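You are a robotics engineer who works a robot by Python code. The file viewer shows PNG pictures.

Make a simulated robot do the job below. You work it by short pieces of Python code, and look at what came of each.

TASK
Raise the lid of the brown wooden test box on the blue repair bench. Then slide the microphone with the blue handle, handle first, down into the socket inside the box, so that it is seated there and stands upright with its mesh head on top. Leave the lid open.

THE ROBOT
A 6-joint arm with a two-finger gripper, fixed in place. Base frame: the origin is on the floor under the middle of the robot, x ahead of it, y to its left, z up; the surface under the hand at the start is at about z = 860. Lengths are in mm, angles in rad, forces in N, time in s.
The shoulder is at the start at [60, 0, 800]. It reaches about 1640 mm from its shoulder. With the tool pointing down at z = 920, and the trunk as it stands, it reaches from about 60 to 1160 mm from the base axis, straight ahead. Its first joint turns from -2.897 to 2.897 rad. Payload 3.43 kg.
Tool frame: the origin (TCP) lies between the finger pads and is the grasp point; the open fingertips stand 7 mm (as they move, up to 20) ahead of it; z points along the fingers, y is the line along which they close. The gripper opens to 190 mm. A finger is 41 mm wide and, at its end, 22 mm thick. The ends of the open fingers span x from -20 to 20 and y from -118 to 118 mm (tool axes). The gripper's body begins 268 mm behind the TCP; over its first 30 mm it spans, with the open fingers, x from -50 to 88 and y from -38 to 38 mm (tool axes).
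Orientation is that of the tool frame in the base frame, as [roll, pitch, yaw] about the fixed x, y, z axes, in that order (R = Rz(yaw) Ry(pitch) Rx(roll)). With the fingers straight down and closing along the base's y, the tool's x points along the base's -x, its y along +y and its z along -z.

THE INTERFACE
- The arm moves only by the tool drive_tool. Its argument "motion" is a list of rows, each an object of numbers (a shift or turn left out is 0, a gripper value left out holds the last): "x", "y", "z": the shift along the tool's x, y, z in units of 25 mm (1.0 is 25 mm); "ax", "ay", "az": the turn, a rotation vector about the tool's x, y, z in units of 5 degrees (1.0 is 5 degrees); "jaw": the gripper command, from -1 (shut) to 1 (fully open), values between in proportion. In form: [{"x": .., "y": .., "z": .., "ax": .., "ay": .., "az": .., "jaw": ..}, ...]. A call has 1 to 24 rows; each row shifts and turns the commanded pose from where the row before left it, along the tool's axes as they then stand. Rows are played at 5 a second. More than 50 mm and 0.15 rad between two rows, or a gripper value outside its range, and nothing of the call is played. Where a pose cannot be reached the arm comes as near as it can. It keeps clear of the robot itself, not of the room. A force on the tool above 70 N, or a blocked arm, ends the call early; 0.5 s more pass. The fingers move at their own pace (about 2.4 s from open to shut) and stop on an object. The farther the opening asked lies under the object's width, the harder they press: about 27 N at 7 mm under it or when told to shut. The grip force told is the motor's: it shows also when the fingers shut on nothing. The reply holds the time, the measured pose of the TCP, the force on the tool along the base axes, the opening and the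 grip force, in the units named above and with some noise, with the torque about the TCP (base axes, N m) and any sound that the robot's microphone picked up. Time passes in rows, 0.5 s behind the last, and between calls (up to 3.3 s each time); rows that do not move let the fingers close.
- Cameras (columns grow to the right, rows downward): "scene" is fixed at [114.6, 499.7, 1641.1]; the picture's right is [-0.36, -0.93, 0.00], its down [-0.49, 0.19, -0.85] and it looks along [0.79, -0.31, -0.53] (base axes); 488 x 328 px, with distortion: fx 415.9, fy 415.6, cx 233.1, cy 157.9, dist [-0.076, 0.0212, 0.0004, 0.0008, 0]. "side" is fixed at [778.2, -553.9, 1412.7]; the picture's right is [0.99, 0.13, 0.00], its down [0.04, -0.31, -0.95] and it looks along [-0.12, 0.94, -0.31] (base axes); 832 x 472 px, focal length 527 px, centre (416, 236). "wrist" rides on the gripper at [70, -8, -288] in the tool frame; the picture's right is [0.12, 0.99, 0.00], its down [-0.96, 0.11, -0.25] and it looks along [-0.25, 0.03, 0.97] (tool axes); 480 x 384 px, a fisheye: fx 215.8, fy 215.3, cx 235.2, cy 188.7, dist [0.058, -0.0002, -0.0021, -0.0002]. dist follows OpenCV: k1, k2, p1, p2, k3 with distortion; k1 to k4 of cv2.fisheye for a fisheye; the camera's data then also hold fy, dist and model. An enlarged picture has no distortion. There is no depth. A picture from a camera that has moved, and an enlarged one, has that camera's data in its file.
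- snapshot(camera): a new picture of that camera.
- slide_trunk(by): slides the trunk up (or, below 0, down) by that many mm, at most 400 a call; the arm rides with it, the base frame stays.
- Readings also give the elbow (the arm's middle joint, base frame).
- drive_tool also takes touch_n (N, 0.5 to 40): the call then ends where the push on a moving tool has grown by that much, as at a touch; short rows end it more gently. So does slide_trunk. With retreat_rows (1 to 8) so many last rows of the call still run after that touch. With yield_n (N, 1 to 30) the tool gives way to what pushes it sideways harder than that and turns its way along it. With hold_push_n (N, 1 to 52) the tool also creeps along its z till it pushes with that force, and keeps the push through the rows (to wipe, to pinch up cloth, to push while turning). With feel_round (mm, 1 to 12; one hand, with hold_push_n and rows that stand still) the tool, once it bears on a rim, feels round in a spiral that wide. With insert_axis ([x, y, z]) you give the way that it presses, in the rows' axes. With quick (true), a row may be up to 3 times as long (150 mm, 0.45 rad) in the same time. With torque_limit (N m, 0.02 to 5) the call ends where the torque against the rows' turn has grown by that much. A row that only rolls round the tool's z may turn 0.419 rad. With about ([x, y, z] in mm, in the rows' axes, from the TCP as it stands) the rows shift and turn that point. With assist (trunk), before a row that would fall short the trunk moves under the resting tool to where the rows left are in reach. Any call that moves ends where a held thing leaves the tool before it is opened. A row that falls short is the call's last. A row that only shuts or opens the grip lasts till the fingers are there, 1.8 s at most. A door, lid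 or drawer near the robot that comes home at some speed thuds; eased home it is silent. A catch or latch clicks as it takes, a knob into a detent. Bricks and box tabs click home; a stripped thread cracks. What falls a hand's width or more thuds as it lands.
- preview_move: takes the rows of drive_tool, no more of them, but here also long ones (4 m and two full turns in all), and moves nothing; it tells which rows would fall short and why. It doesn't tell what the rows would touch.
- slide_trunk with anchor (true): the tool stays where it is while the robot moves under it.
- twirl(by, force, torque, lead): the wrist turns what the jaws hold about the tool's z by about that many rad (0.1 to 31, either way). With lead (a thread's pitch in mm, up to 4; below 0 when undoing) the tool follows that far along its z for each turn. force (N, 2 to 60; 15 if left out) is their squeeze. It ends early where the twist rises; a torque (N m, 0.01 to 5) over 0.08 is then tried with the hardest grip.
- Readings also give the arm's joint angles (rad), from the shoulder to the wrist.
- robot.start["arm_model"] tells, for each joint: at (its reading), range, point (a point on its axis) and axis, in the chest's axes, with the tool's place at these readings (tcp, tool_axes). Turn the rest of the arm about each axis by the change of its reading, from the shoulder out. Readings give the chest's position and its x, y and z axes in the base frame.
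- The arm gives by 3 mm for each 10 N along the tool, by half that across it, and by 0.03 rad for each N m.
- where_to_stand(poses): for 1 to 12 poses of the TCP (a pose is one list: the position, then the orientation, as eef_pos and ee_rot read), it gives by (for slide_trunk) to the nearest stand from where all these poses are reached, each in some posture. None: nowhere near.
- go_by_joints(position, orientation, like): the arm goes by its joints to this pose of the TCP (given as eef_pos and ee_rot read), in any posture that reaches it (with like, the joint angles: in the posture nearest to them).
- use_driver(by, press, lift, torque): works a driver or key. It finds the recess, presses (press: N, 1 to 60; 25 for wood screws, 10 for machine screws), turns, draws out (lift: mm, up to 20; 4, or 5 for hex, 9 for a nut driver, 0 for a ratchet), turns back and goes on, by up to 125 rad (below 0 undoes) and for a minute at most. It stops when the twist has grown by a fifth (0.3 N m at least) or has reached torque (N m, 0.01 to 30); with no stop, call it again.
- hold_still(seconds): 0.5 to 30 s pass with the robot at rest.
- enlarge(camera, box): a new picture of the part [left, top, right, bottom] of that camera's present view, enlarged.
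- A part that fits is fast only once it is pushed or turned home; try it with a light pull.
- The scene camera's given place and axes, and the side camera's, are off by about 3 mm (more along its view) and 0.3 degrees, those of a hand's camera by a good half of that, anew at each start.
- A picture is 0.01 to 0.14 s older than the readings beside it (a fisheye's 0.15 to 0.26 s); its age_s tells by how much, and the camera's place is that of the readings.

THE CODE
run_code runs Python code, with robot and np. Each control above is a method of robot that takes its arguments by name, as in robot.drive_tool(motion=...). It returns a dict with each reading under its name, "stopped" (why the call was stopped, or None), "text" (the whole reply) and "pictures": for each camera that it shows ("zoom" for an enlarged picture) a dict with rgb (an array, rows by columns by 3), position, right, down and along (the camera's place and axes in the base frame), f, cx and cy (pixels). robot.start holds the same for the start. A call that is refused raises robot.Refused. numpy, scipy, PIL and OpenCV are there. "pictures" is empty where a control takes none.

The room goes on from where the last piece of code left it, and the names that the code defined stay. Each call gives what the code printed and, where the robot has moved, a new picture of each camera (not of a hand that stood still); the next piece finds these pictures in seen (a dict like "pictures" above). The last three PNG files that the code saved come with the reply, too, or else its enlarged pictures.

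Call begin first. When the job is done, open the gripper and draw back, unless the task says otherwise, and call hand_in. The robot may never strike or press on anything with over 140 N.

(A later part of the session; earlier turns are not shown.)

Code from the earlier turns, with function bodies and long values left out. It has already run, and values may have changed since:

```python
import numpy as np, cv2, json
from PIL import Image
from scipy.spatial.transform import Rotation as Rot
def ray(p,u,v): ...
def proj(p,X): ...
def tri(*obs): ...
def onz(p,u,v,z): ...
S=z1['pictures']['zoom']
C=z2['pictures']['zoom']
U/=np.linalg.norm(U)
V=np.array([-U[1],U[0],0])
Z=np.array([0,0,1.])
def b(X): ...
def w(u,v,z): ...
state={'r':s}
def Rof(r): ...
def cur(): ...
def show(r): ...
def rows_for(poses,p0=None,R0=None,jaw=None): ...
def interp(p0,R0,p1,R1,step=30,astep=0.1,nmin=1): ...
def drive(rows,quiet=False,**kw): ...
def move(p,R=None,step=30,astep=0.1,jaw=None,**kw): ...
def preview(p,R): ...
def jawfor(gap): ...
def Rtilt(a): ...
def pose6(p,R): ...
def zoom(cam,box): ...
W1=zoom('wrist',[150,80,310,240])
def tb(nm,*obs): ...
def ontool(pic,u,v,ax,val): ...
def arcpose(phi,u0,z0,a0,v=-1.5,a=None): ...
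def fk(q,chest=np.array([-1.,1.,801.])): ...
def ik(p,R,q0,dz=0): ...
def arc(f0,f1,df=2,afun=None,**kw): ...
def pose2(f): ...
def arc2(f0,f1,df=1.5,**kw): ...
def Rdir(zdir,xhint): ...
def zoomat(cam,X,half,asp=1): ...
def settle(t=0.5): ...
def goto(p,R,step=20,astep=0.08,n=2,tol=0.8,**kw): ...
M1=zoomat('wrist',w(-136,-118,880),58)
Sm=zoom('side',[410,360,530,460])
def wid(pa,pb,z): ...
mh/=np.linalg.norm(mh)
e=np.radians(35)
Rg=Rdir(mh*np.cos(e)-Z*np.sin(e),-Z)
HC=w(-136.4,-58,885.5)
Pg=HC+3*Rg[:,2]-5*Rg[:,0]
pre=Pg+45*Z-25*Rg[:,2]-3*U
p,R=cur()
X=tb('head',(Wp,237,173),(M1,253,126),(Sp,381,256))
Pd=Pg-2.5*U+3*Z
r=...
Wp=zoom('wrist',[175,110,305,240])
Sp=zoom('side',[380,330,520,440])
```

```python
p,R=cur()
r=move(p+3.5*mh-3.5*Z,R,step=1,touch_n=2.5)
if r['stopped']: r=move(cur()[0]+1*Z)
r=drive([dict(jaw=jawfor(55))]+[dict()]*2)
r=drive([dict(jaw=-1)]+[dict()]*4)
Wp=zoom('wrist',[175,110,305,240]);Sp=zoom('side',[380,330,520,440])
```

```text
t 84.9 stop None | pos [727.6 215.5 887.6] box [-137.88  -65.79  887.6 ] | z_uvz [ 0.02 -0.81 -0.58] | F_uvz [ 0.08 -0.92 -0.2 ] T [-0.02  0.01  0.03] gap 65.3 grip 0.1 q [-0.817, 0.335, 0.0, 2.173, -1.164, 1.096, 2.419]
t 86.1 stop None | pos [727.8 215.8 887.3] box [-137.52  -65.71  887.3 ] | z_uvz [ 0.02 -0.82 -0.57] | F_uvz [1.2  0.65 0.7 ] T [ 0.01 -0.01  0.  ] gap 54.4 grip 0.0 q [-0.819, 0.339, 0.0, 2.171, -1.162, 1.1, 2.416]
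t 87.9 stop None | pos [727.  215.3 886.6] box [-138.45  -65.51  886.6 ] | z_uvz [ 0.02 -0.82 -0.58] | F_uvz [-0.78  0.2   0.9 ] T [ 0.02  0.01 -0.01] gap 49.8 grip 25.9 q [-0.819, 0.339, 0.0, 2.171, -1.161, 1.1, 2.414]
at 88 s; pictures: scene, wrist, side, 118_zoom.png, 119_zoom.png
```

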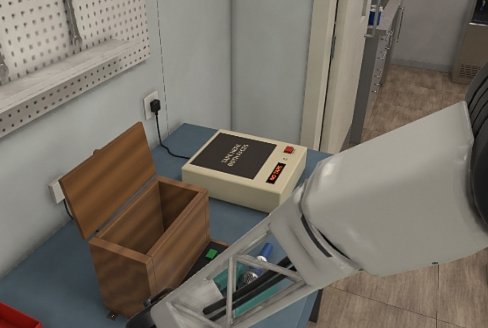

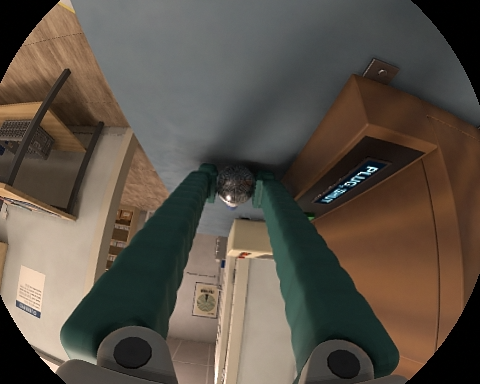

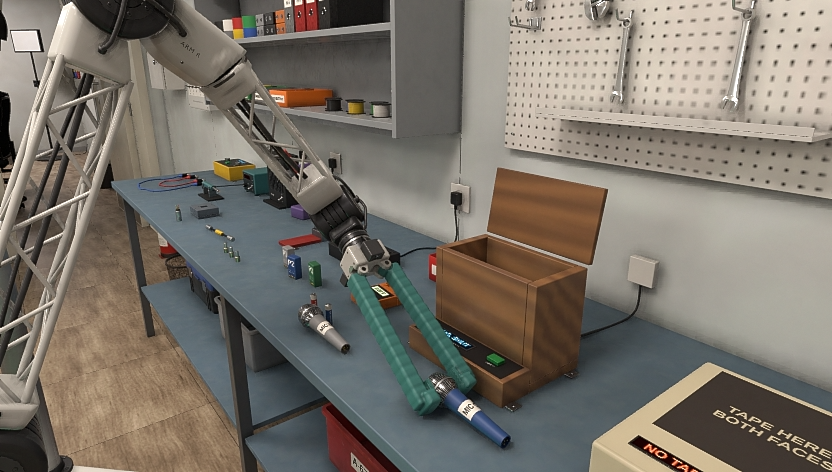

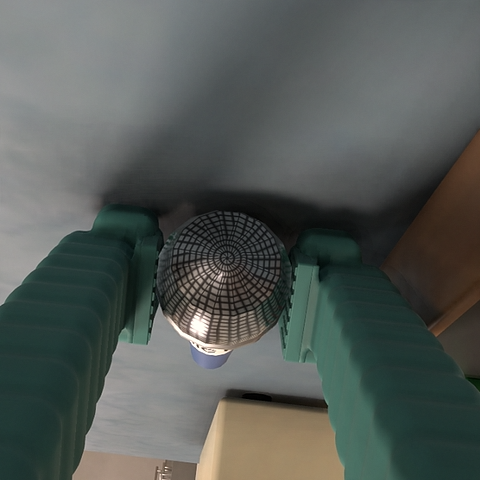

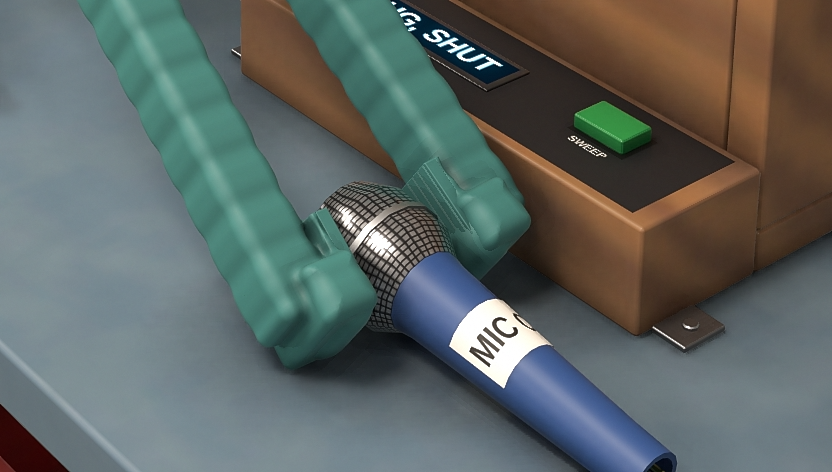

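```python
pG,RG=cur()
tail0=w(-132.6,-205.5,872.3);head0=w(-137.5,-58.5,885)
tail_t=RG.T@(tail0-pG);head_t=RG.T@(head0-pG)
m_t=(tail_t-head_t)/np.linalg.norm(tail_t-head_t);print(tail_t,head_t,m_t)
axis=np.cross(Z,mh);axis/=np.linalg.norm(axis)
def raisepose(ang,lift):
    Q=Rot.from_rotvec(axis*np.radians(ang)).as_matrix()
    return tail0+Q@(pG-tail0)+lift*Z,Q@RG
for ang in (0,20,40,60,70,85):
    pp,RR=raisepose(ang,4);print(ang,b(pp),RR@m_t,ik(pp,RR,[-0.3,0.4,0,1.5,-0.3,1.3,1.4],56))
P=[raisepose(a_,min(a_*0.5,5)) for a_ in np.linspace(0,40,21)]
r=drive(rows_for(P[1:],*P[0])+[dict()]*3)
Wp=zoom('wrist',[175,110,305,240]);Sp=zoom('side',[390,290,560,460])
```

```text
[-69.     2.78 122.75] [ 5.33  1.11 -4.79] [-0.5   0.01  0.86]
0 [-138.45  -65.51  890.6 ] [ 0.72 -0.69 -0.09] (array([-0.82,  0.33,  0.  ,  2.17, -1.16,  1.1 ,  2.4 ]), np.float64(8.051994187511421e-12))
20 [-138.09  -78.84  937.65] [ 0.66 -0.63 -0.42] (array([-0.63,  0.2 ,  0.  ,  2.  , -0.75,  0.98,  1.84]), np.float64(6.0427413195222615e-12))
40 [-137.31 -107.46  977.31] [ 0.51 -0.49 -0.71] (array([-0.4 ,  0.2 ,  0.  ,  1.78, -0.27,  1.07,  1.29]), np.float64(1.711042071036279e-12))
60 [-136.22 -147.91 1004.78] [ 0.31 -0.29 -0.91] (array([-0.17,  0.31,  0.  ,  1.54,  0.07,  1.35,  0.92]), np.float64(3.46671349755309e-13))
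70 [-135.6  -171.09 1012.84] [ 0.19 -0.18 -0.97] (array([-0.08,  0.4 ,  0.  ,  1.42,  0.19,  1.51,  0.82]), np.float64(1.4382622620658948e-13))
85 [-134.61 -207.59 1017.11] [ 0.01  0.   -1.  ] (array([0.03, 0.55, 0.  , 1.23, 0.35, 1.76, 0.73]), np.float64(1.7005560932576453e-13))
t 92.8 stop None | pos [757.5 187.  978.6] box [-136.48 -107.07  978.6 ] | z_uvz [ 0.01 -0.26 -0.96] | F_uvz [-0.79  0.91 -3.2 ] T [ 0.04 -0.01 -0.02] gap 49.8 grip 25.9 q [-0.4, 0.199, 0.0, 1.791, -0.279, 1.066, 1.293]
at 93 s; pictures: scene, wrist, side, 122_zoom.png, 123_zoom.png
```

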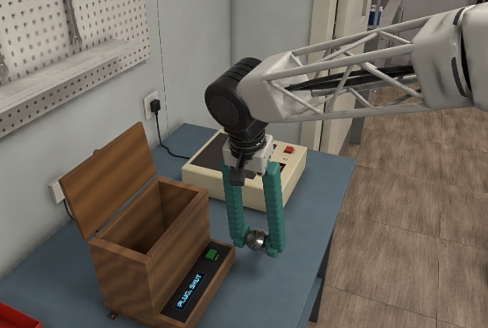

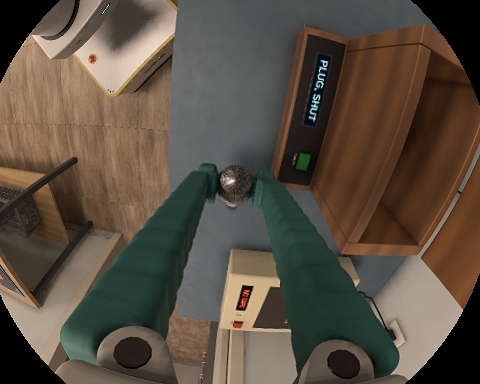

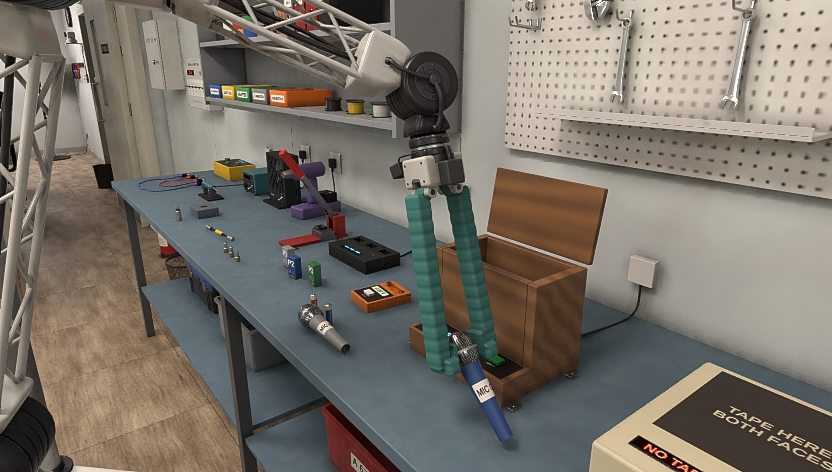

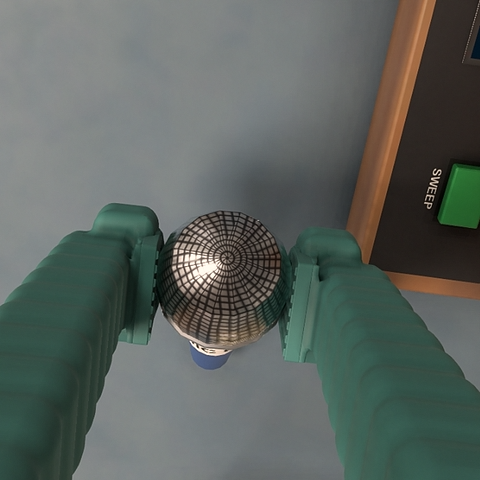

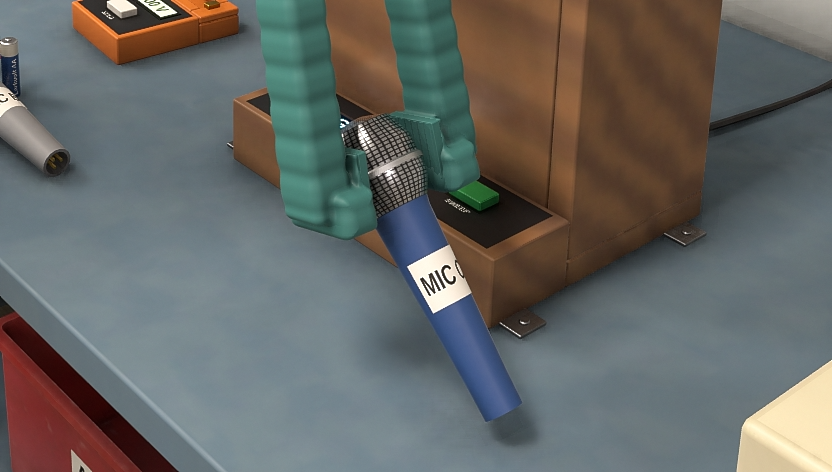

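```python
def Rins(m_t):
    R=Rtilt(30)@np.diag([-1.,-1,1]);m=R@m_t
    ax=np.cross(m,-Z);an=np.arcsin(np.linalg.norm(ax))
    return Rot.from_rotvec(ax/np.linalg.norm(ax)*an).as_matrix()@R
Ri=Rins(m_t)
p,R=cur()
wp=[(p+40*Z,raisepose(55,0)[1]),(w(-140,-100,1130),Ri)]
allp=[];pp,RR=p,R
for x in wp:
    allp+=interp(pp,RR,*x,10,0.06);pp,RR=x
print([b(pp+RR@tail_t).round() for pp,RR in allp[::4]])
for pp,RR in allp[::5]: print(ik(pp,RR,[-0.3,0.2,0,1.6,0,1.0,2.0],56))
r=drive(rows_for(allp)+[dict()]*2)
settle()
def micpics():
    p,R=cur();mid=p+R@(tail_t+head_t)/2
    return zoomat('side',mid,70,1.76),zoomat('scene',mid,55,1.48),zoom('wrist',[200,155,270,225])
Sq,Cq,Wq=micpics()
```

```text
[array([-131., -200.,  881.]), array([-133., -176.,  896.]), array([-140., -167.,  908.]), array([-146., -157.,  920.]), array([-149., -146.,  932.]), array([-150., -134.,  945.]), array([-148., -122.,  959.]), array([-144., -111.,  974.]), array([-138., -101.,  989.])]
(array([-0.37,  0.2 ,  0.  ,  1.75, -0.21,  1.11,  1.23]), np.float64(3.069410596006525e-13))
(array([-0.25,  0.24,  0.  ,  1.6 ,  0.02,  1.29,  1.07]), np.float64(1.8790626913424674e-12))
(array([-0.19,  0.21,  0.  ,  1.61,  0.12,  1.28,  1.26]), np.float64(2.5715506166249913e-13))
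(array([-0.14,  0.17,  0.  ,  1.64,  0.22,  1.24,  1.47]), np.float64(1.9681790234173353e-13))
(array([-0.1 ,  0.13,  0.  ,  1.69,  0.3 ,  1.18,  1.68]), np.float64(6.310281691008116e-14))
(array([-0.08,  0.07,  0.  ,  1.75,  0.37,  1.1 ,  1.9 ]), np.float64(1.8417240392027558e-13))
(array([-0.07,  0.01,  0.  ,  1.81,  0.41,  1.  ,  2.15]), np.float64(7.065905713318595e-14))
t 98.1 stop None | pos [ 752.4  189.  1094.1] box [-138.72 -102.07 1094.1 ] | z_uvz [ 0.35  0.11 -0.93] | F_uvz [-0.21 -0.36 -3.3 ] T [ 0.05 -0.03 -0.02] gap 49.8 grip 24.8 q [-0.087, 0.094, 0.0, 1.724, 0.347, 1.131, 1.813]
t 100.4 stop None | pos [ 749.   189.2 1128.4] box [-141.01  -99.55 1128.4 ] | z_uvz [ 0.51  0.01 -0.86] | F_uvz [ 0.93 -0.77 -2.3 ] T [0.04 0.04 0.02] gap 49.8 grip 26.1 q [-0.072, -0.016, 0.0, 1.834, 0.424, 0.956, 2.264]
t 100.9 stop None | pos [ 749.4  189.5 1128.6] box [-140.51  -99.61 1128.6 ] | z_uvz [ 0.5   0.01 -0.86] | F_uvz [ 0.36 -0.49 -2.3 ] T [-0.03 -0.    0.01] gap 49.8 grip 26.5 q [-0.072, -0.016, 0.0, 1.833, 0.422, 0.958, 2.264]
at 101 s; pictures: scene, wrist, side, 129_zoom.png, 131_zoom.png, 132_zoom.png
```

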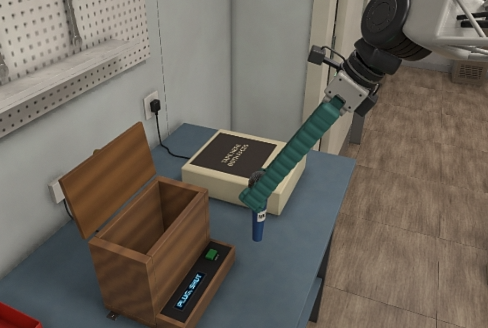

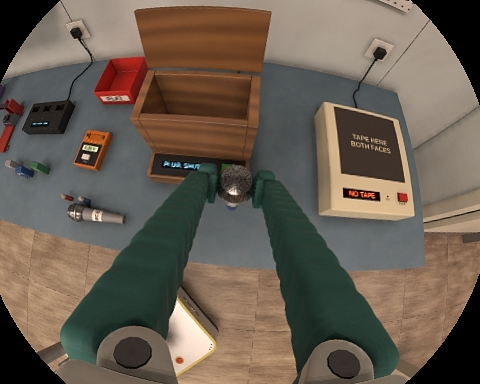

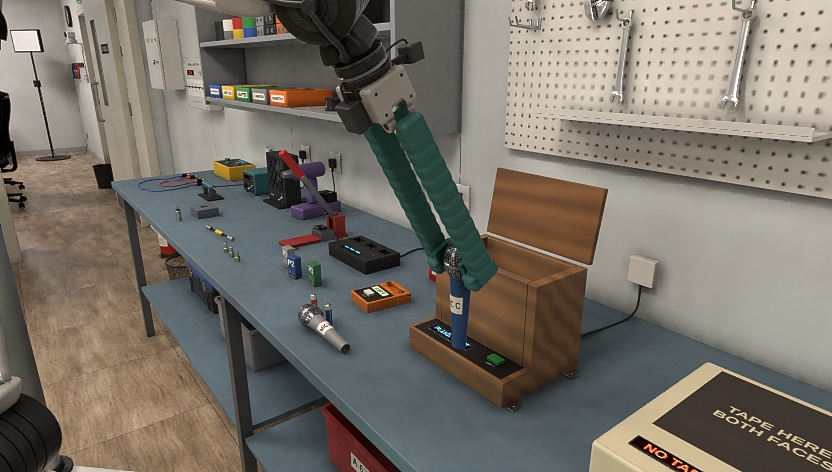

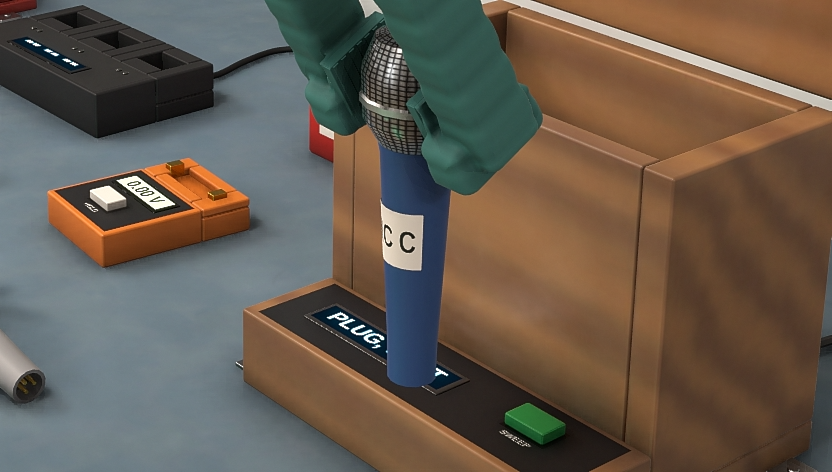

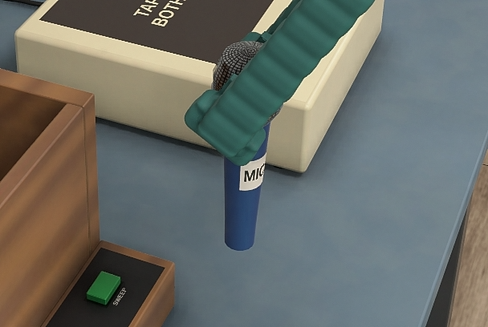

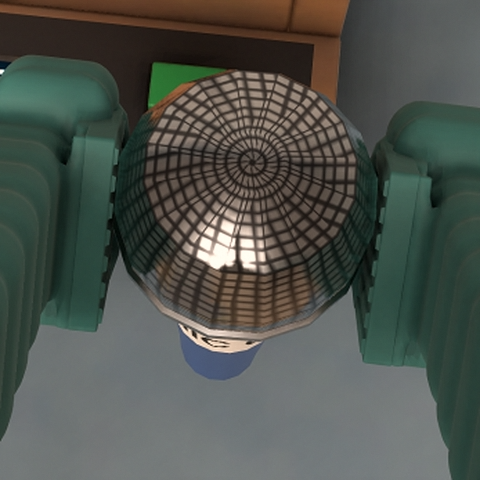

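```python
p,R=cur()
print('pred',[proj(c,p+R@tail_t) for c in (Sq,Cq,Wq)])
def overlay(pic,circles,name,crop=None,sc=3):
    im=cv2.resize(pic['rgb'],None,fx=sc,fy=sc,interpolation=cv2.INTER_CUBIC).copy()
    for c,n,rad,col in circles:
        n=n/np.linalg.norm(n);a=np.cross(n,[1,0.1,0.05]);a/=np.linalg.norm(a);bb=np.cross(n,a)
        for t in np.linspace(0,2*np.pi,60):
            uv=(proj(pic,c+rad*(a*np.cos(t)+bb*np.sin(t)))+0.5)*sc-0.5
            cv2.circle(im,(int(round(uv[0])),int(round(uv[1]))),1,col,-1)
    if crop: im=im[crop[1]*sc:crop[3]*sc,crop[0]*sc:crop[2]*sc]
    Image.fromarray(im).save(name)
def miccircles(p,R,tail_t,m_t):
    T=p+R@tail_t;m=R@m_t
    return [(T,m,11.6,(255,0,0)),(T-58.5*m,m,14.6,(255,255,0)),(T-87*m,m,15.8,(255,255,0)),(T-141*m,m,26.5,(0,255,0)),(T-174*m,m,1,(255,0,0))]
cs=miccircles(p,R,tail_t,m_t)
overlay(Wq,cs,'o1.png',[90,50,400,400]);overlay(Sq,cs,'o2.png',[330,10,500,410],2);overlay(Cq,cs,'o3.png',[180,20,310,270])
X=tb('tail',(Sq,412,376),(Cq,239,243),(Wq,221,346));print(R.T@(X-p),tail_t)
```

```text
pred [array([411.84, 379.57]), array([240.62, 236.9 ]), array([225.12, 342.64])]
tail [750.29 192.06 986.2 ] box [-138.08  -98.41  986.2 ] [2.45 2.14 1.68]
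[-69.53   0.46 124.3 ] [-69.     2.78 122.75]
at 101 s; pictures: o1.png, o2.png, o3.png
```

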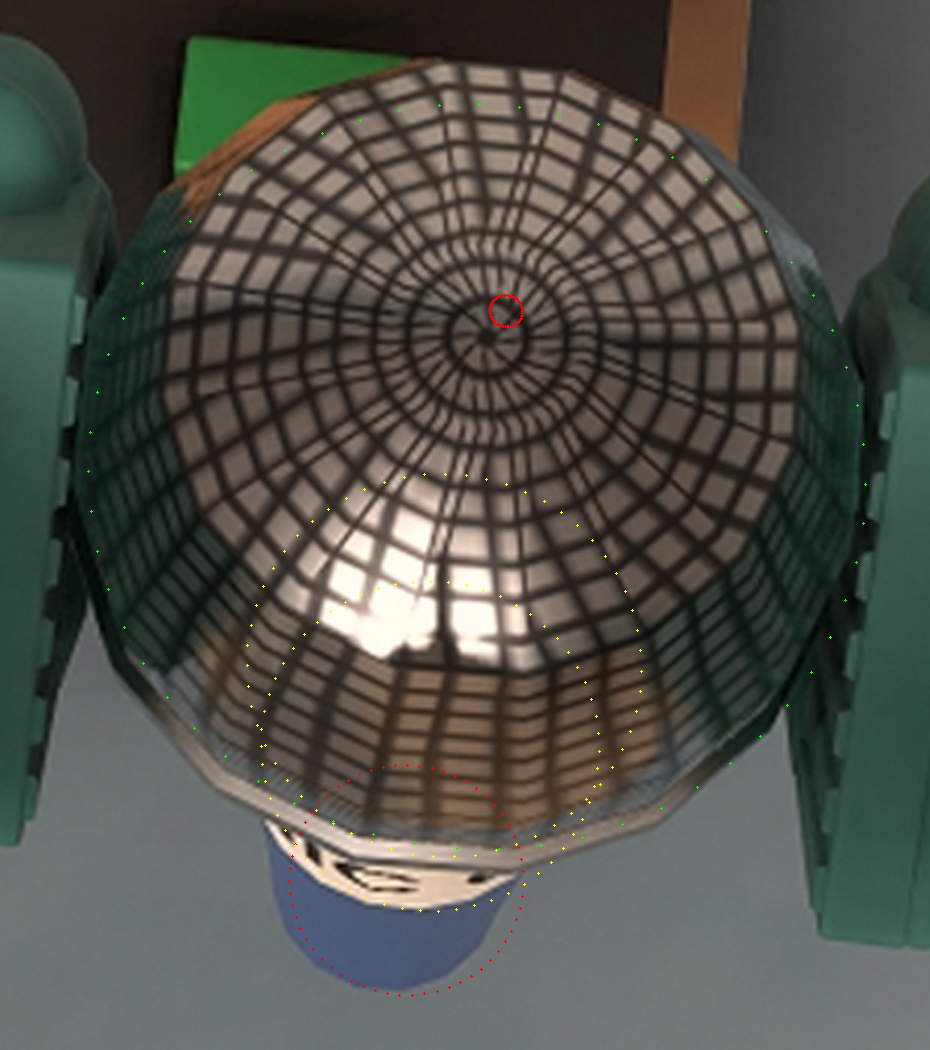

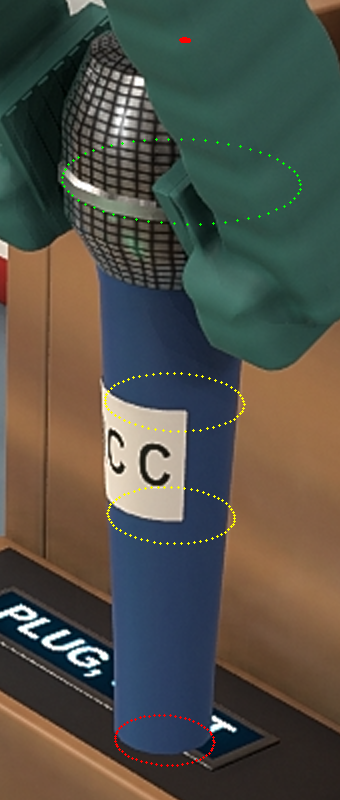

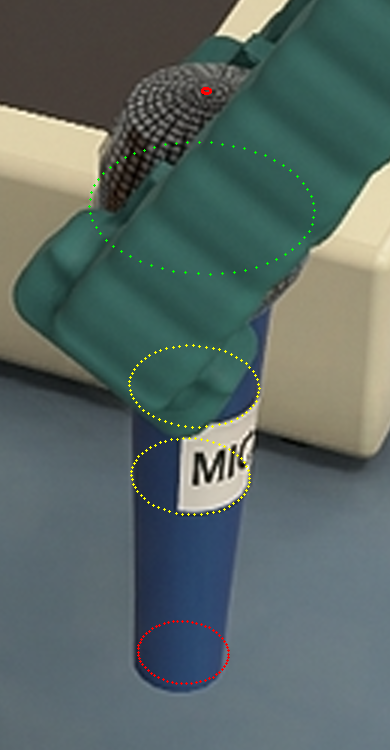

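```python
tail_t=np.array([-69.,1.1,123.]);head_t=np.array([4.1,0.1,-5.3]);m_t=(tail_t-head_t)/np.linalg.norm(tail_t-head_t)
Ri=Rins(m_t)
SKc=w(70.2,-1.8,900)
def tailpose(dz,du=0,dv=0): return SKc+dz*Z+du*U+dv*V-Ri@tail_t
def tailnow():
    p,R=cur();T=p+R@tail_t;m=R@m_t;print('   tail',b(T),'rel socket',b(T)-b(SKc),'tilt deg u,v',np.degrees([m@U,m@V]).round(2));return T
p,R=cur()
r=move(w(-120,-80,1255),Ri,step=12)
r=goto(tailpose(205),Ri,step=12);tailnow()
Wq=zoom('wrist',[195,165,275,245])
p,R=cur()
overlay(Wq,miccircles(p,R,tail_t,m_t)[:1]+[(SKc,Z,21,(0,255,0)),(SKc,Z,13.4,(0,255,255))],'o1.png',None,2)
```

```text
t 103.8 stop None | pos [ 751.4  217.8 1256.7] box [-119.27  -80.81 1256.7 ] | z_uvz [ 0.49  0.01 -0.87] | F_uvz [-0.35 -0.22 -3.5 ] T [-0.03  0.04  0.01] gap 49.8 grip 25.9 q [-0.129, -0.01, 0.0, 1.58, 0.339, 1.173, 2.429]
t 110.3 stop None | pos [ 830.6  406.5 1245.4] box [  69.39   -1.51 1245.4 ] | z_uvz [ 0.5   0.   -0.87] | F_uvz [-0.42 -0.29 -2.8 ] T [0.01 0.04 0.03] gap 49.8 grip 25.5 q [-0.396, 0.166, 0.0, 1.388, 0.211, 1.108, 2.714]
   tail [  70.62   -2.17 1104.37] rel socket [  0.42  -0.37 204.37] tilt deg u,v [ 0.12 -0.21]
at 110 s; pictures: scene, wrist, side, o1.png
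```

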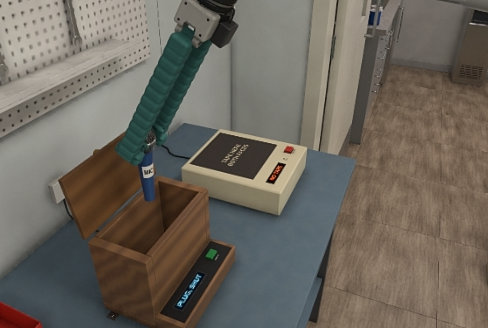

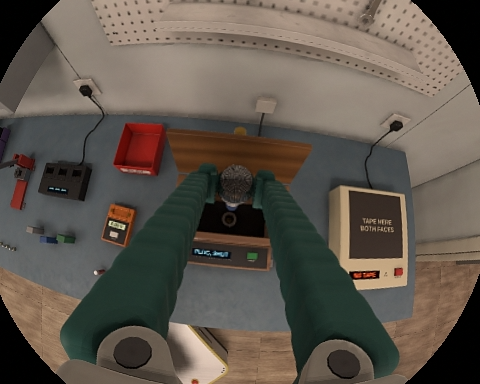

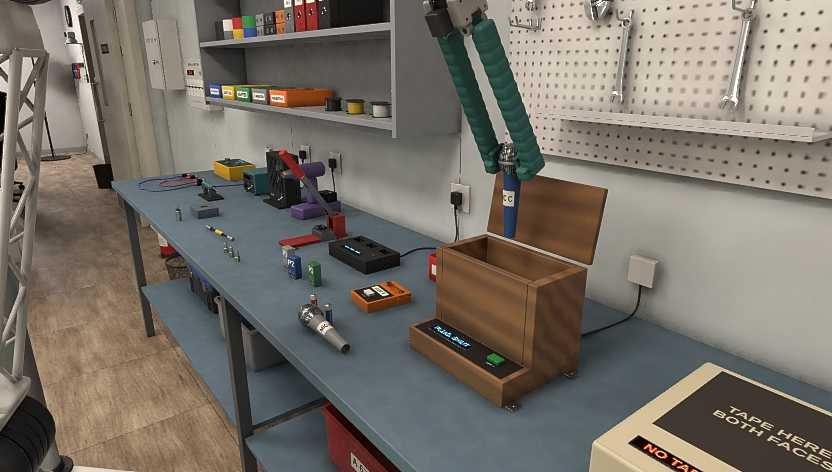

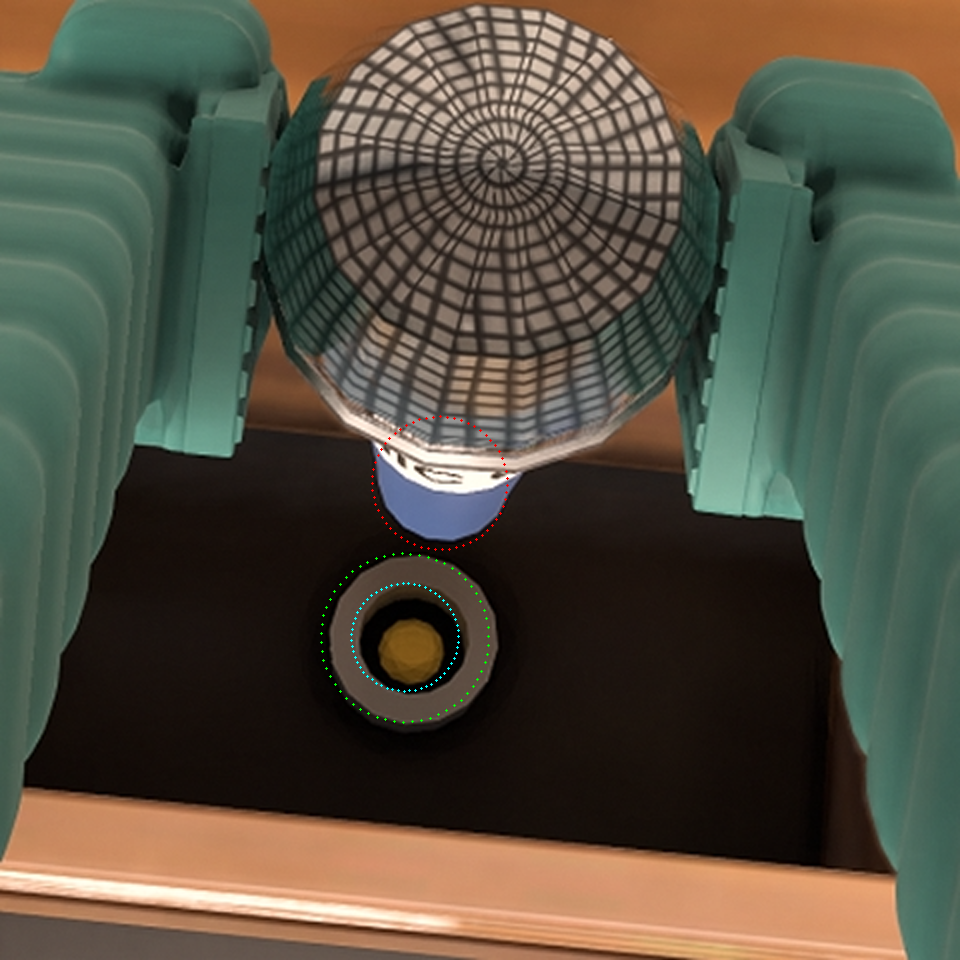

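```python
tail_t=np.array([-67.8,1.4,123.7]);m_t=(tail_t-head_t)/np.linalg.norm(tail_t-head_t);Ri=Rins(m_t)
SKc=w(70.2,-3.4,900)
r=goto(tailpose(70),Ri,step=5,touch_n=4);tailnow()
def look():
    global Wq
    Wq=zoom('wrist',[211,190,251,230])
    p,R=cur()
    overlay(Wq,miccircles(p,R,tail_t,m_t)[:1]+[(SKc,Z,21,(0,255,0)),(SKc,Z,13.4,(0,255,255))],'o1.png',None,2)
look()
```

```text
t 119.5 stop None | pos [ 830.   405.4 1112.7] box [  68.19   -1.87 1112.7 ] | z_uvz [ 0.49  0.01 -0.87] | F_uvz [-0.14 -0.57 -2.9 ] T [-0.02  0.02  0.03] gap 49.8 grip 26.2 q [-0.394, 0.175, 0.0, 1.632, 0.248, 0.874, 2.646]
   tail [ 69.55  -2.46 971.64] rel socket [-0.65  0.94 71.64] tilt deg u,v [ 0.15 -0.17]
at 120 s; pictures: scene, wrist, side, o1.png
```

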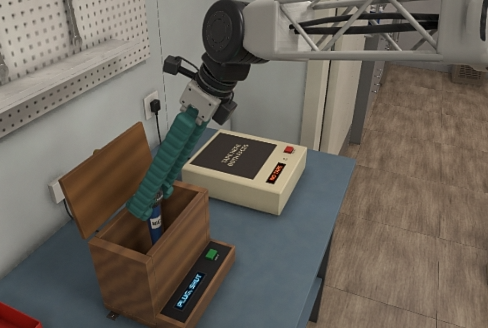

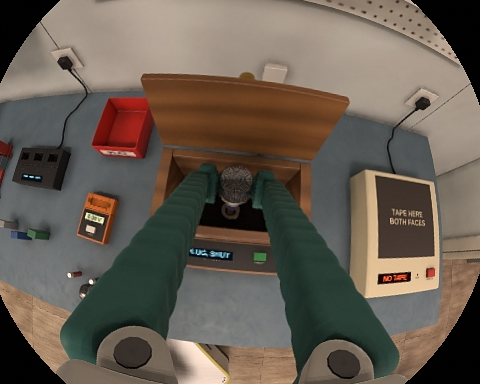

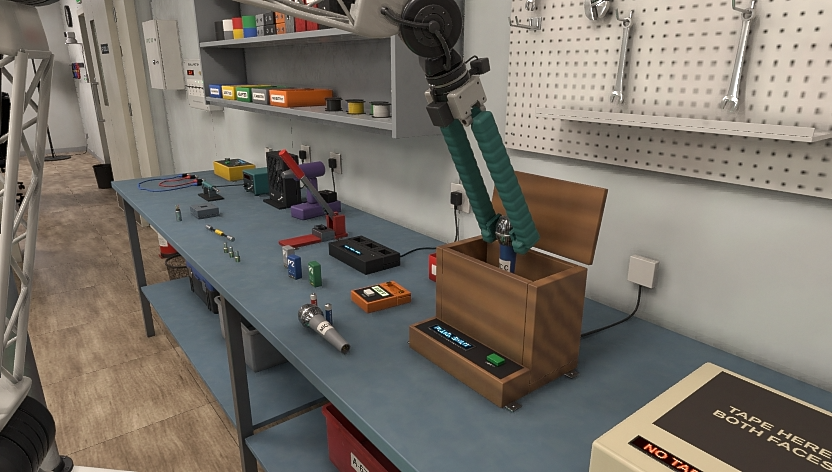

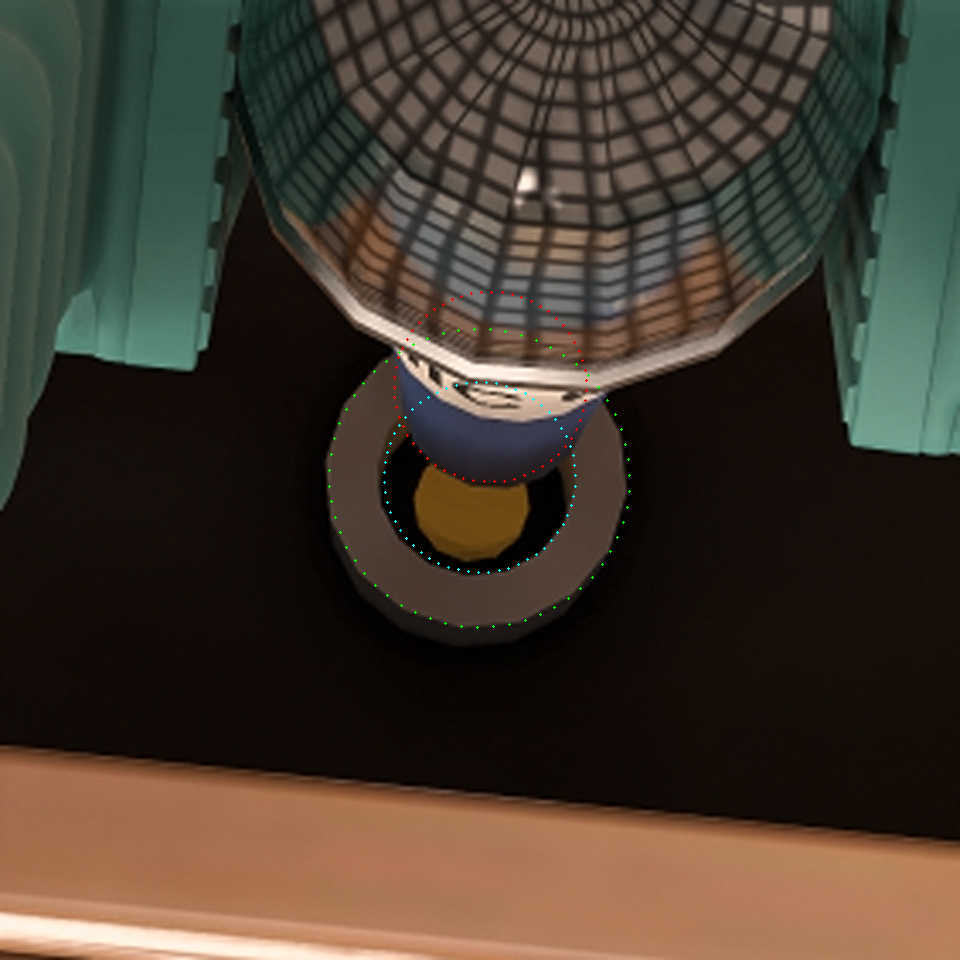

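```python
SKc=w(70.2,-2.9,900);tail_t=np.array([-68.1,1.4,123.5])
r=goto(tailpose(7),Ri,step=4,touch_n=3,tol=0.6);tailnow();look()
Sq=zoom('side',[440,200,600,300])
```

```text
t 126.0 stop None | pos [ 831.1  406.7 1047.9] box [  69.88   -1.71 1047.9 ] | z_uvz [ 0.49  0.01 -0.87] | F_uvz [-0.14 -0.   -1.9 ] T [0.02 0.01 0.01] gap 49.8 grip 26.2 q [-0.394, 0.195, 0.0, 1.733, 0.278, 0.756, 2.602]
   tail [ 70.6   -2.3  906.86] rel socket [0.4  0.6  6.86] tilt deg u,v [ 0.03 -0.17]
at 126 s; pictures: scene, wrist, side, o1.png
```

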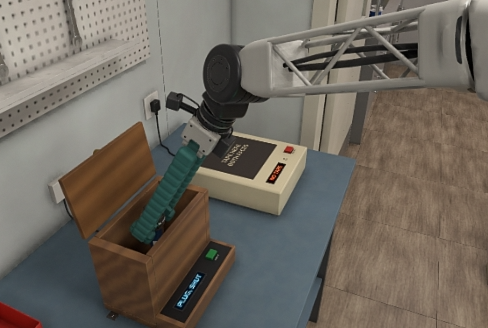

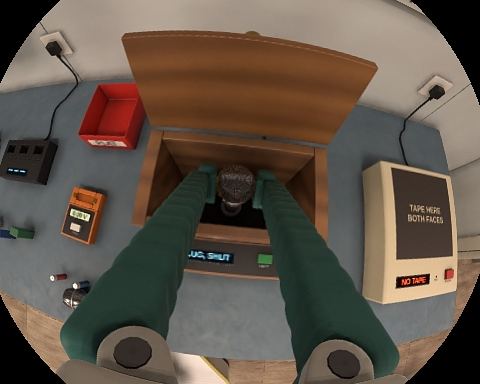

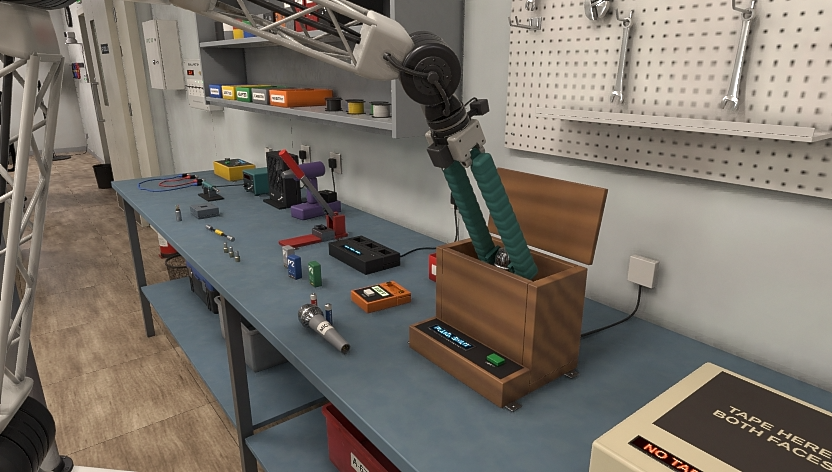

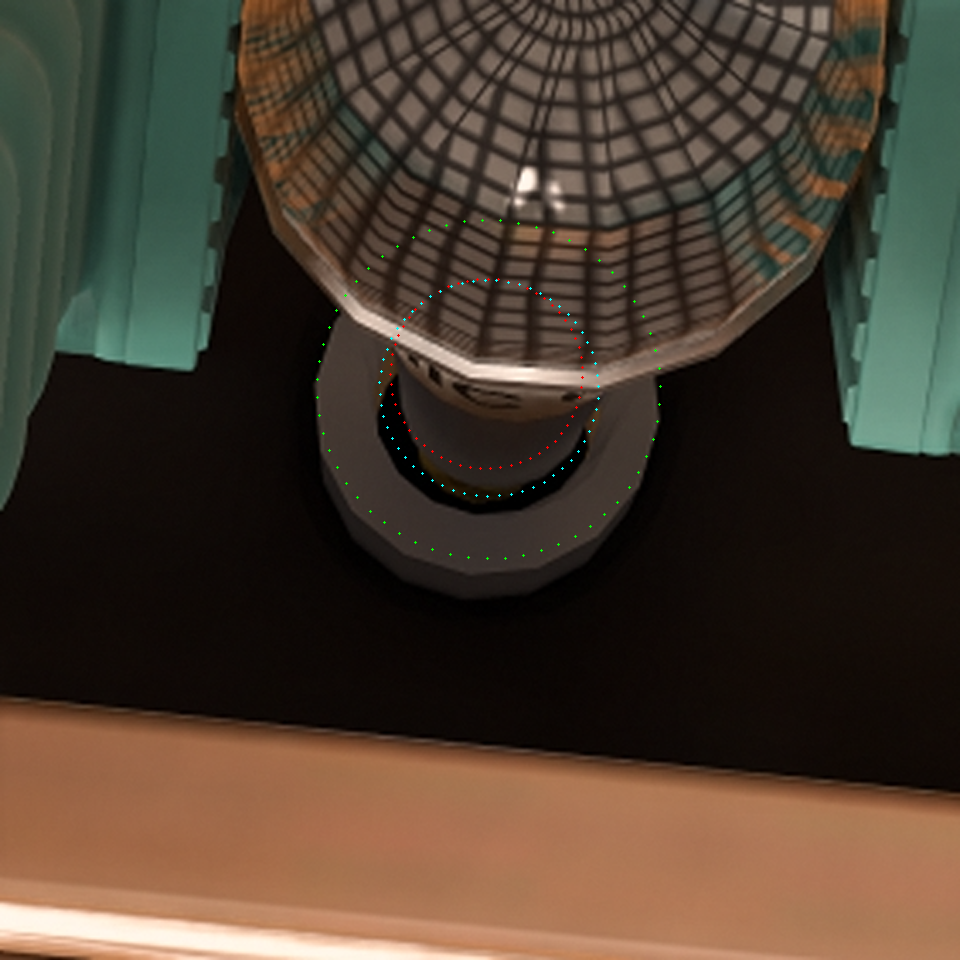

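```python
def shift(d,n,**kw):
    p,R=cur();dd=R.T@np.array(d)/25/n
    return drive([dict(x=float(dd[0]),y=float(dd[1]),z=float(dd[2]))]*n+[dict()]*2,**kw)
r=shift(-20*Z-0.3*V-0.3*U,14,touch_n=4);tailnow()
settle();look()
```

```text
t 129.4 stop None | pos [ 829.1  405.3 1028.5] box [  67.47   -1.31 1028.5 ] | z_uvz [ 0.49  0.01 -0.87] | F_uvz [ 1.13  0.58 -2.8 ] T [ 0.   -0.01  0.02] gap 49.8 grip 25.6 q [-0.396, 0.201, 0.0, 1.765, 0.288, 0.721, 2.59]
   tail [ 68.19  -1.9  887.46] rel socket [ -2.01   1.   -12.54] tilt deg u,v [ 0.03 -0.17]
t 130.0 stop None | pos [ 829.   405.3 1028.4] box [  67.4    -1.24 1028.4 ] | z_uvz [ 0.49  0.01 -0.87] | F_uvz [ 0.14 -0.28 -3.2 ] T [-0.02 -0.01 -0.03] gap 49.8 grip 25.7 q [-0.396, 0.201, 0.0, 1.765, 0.288, 0.721, 2.59]
at 130 s; pictures: scene, wrist, side, o1.png
```

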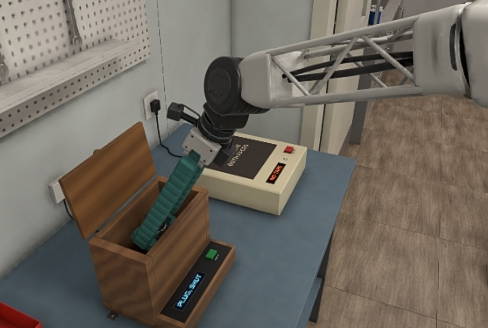

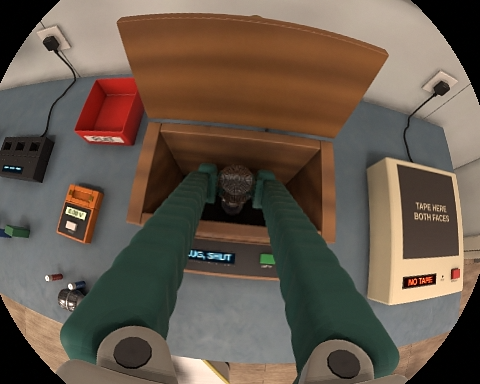

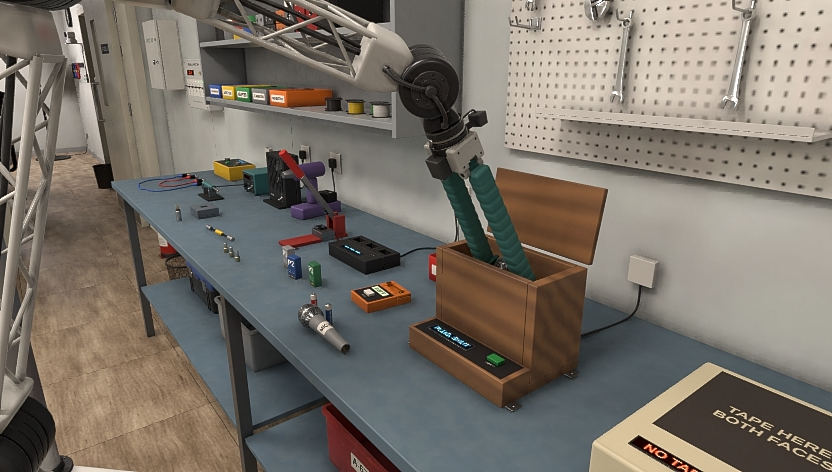

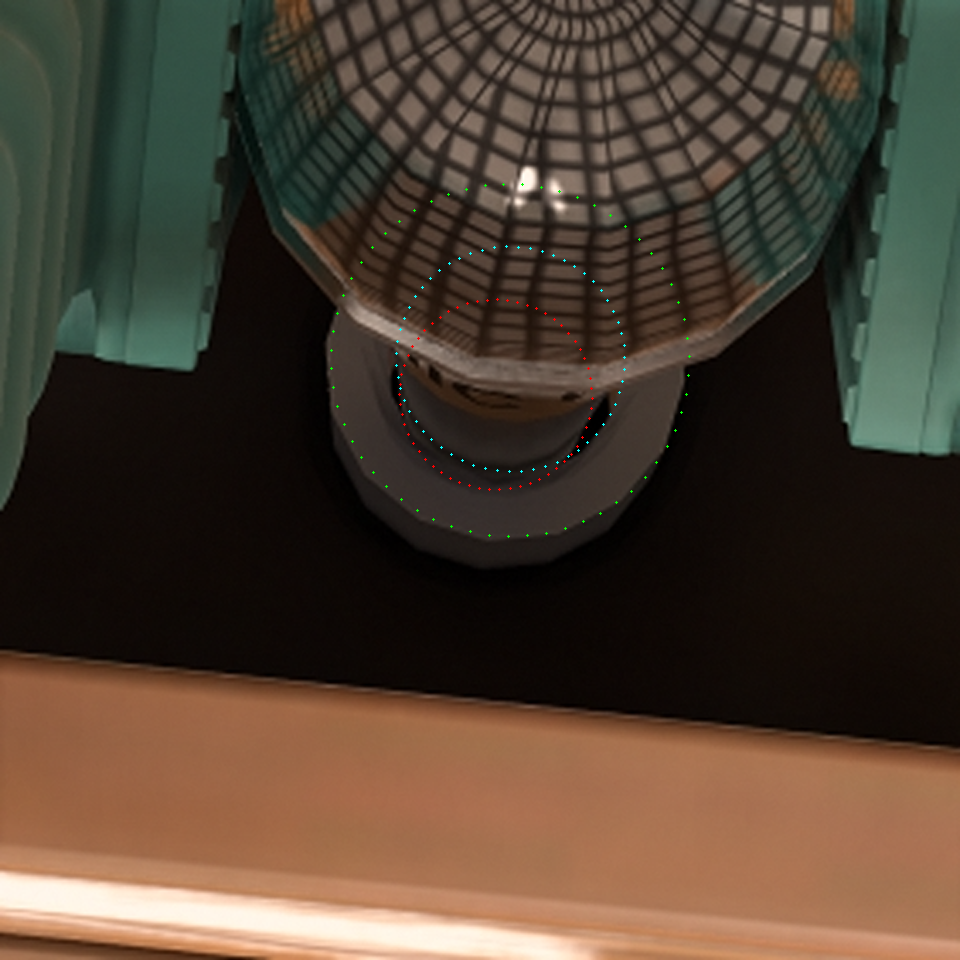

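```python
r=shift(1.6*U-0.6*V,1);tailnow()
r=shift(-20*Z,20,touch_n=6);tailnow();print(r['text'])
settle(1);tailnow();look()
```

```text
t 130.6 stop None | pos [ 831.   406.2 1028.7] box [  69.46   -2.   1028.7 ] | z_uvz [ 0.49  0.01 -0.87] | F_uvz [-0.22  0.78 -2.9 ] T [ 0.01 -0.01  0.05] gap 49.8 grip 25.7 q [-0.396, 0.202, 0.0, 1.761, 0.286, 0.721, 2.59]
   tail [ 70.18  -2.59 887.66] rel socket [ -0.02   0.31 -12.34] tilt deg u,v [ 0.03 -0.17]
t 133.5 stop stopped in row 12: the force on the tool changed by as much as was asked; the commanded pose now lies on the row's line, as far along as the tool got | pos [ 831.4  406.2 1020.6] box [  69.75   -2.28 1020.6 ] | z_uvz [ 0.49  0.01 -0.87] | F_uvz [-0.56 -0.85 -3.1 ] T [ 0.01  0.04 -0.01] gap 49.8 grip 26.0 q [-0.396, 0.208, 0.0, 1.77, 0.291, 0.71, 2.585]
   tail [ 70.18  -2.62 879.56] rel socket [ -0.02   0.28 -20.44] tilt deg u,v [-0.08 -0.07]
time_s: 133.5
eef_pos: [831.4, 406.2, 1020.6]
ee_rot: [-3.133, -0.507, 0.773]
ft_force: [0.2, -1.0, -3.1]
wrist_torque: [-0.02, 0.04, -0.01]
finger_gap: 49.8
gripper_force: 26.0
joint angles: [-0.396, 0.208, 0.0, 1.77, 0.291, 0.71, 2.585]
elbow: [239.1, 73.5, 1540.2]
joints allow a turn about the tool's z of: [0.349, -5.585]
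trunk travel left (down, up): [-235.0, 5.0]
chest position: [-1.0, -0.6, 859.4]
chest axes: [[1.0, 0.0, -0.0001], [0.0, 1.0, -0.0002], [0.0001, 0.0002, 1.0]]
stopped in row 12: the force on the tool changed by as much as was asked; the commanded pose now lies on the row's line, as far along as the tool got
t 134.5 stop None | pos [ 831.5  406.5 1020.6] box [  70.03   -2.14 1020.6 ] | z_uvz [ 0.49  0.01 -0.87] | F_uvz [ 0.07 -0.21 -2.8 ] T [ 0.01 -0.02  0.05] gap 49.8 grip 25.6 q [-0.396, 0.208, 0.0, 1.772, 0.291, 0.707, 2.585]
   tail [ 70.74  -2.72 879.56] rel socket [  0.54   0.18 -20.44] tilt deg u,v [ 0.03 -0.17]
at 134 s; pictures: scene, wrist, side, o1.png
```

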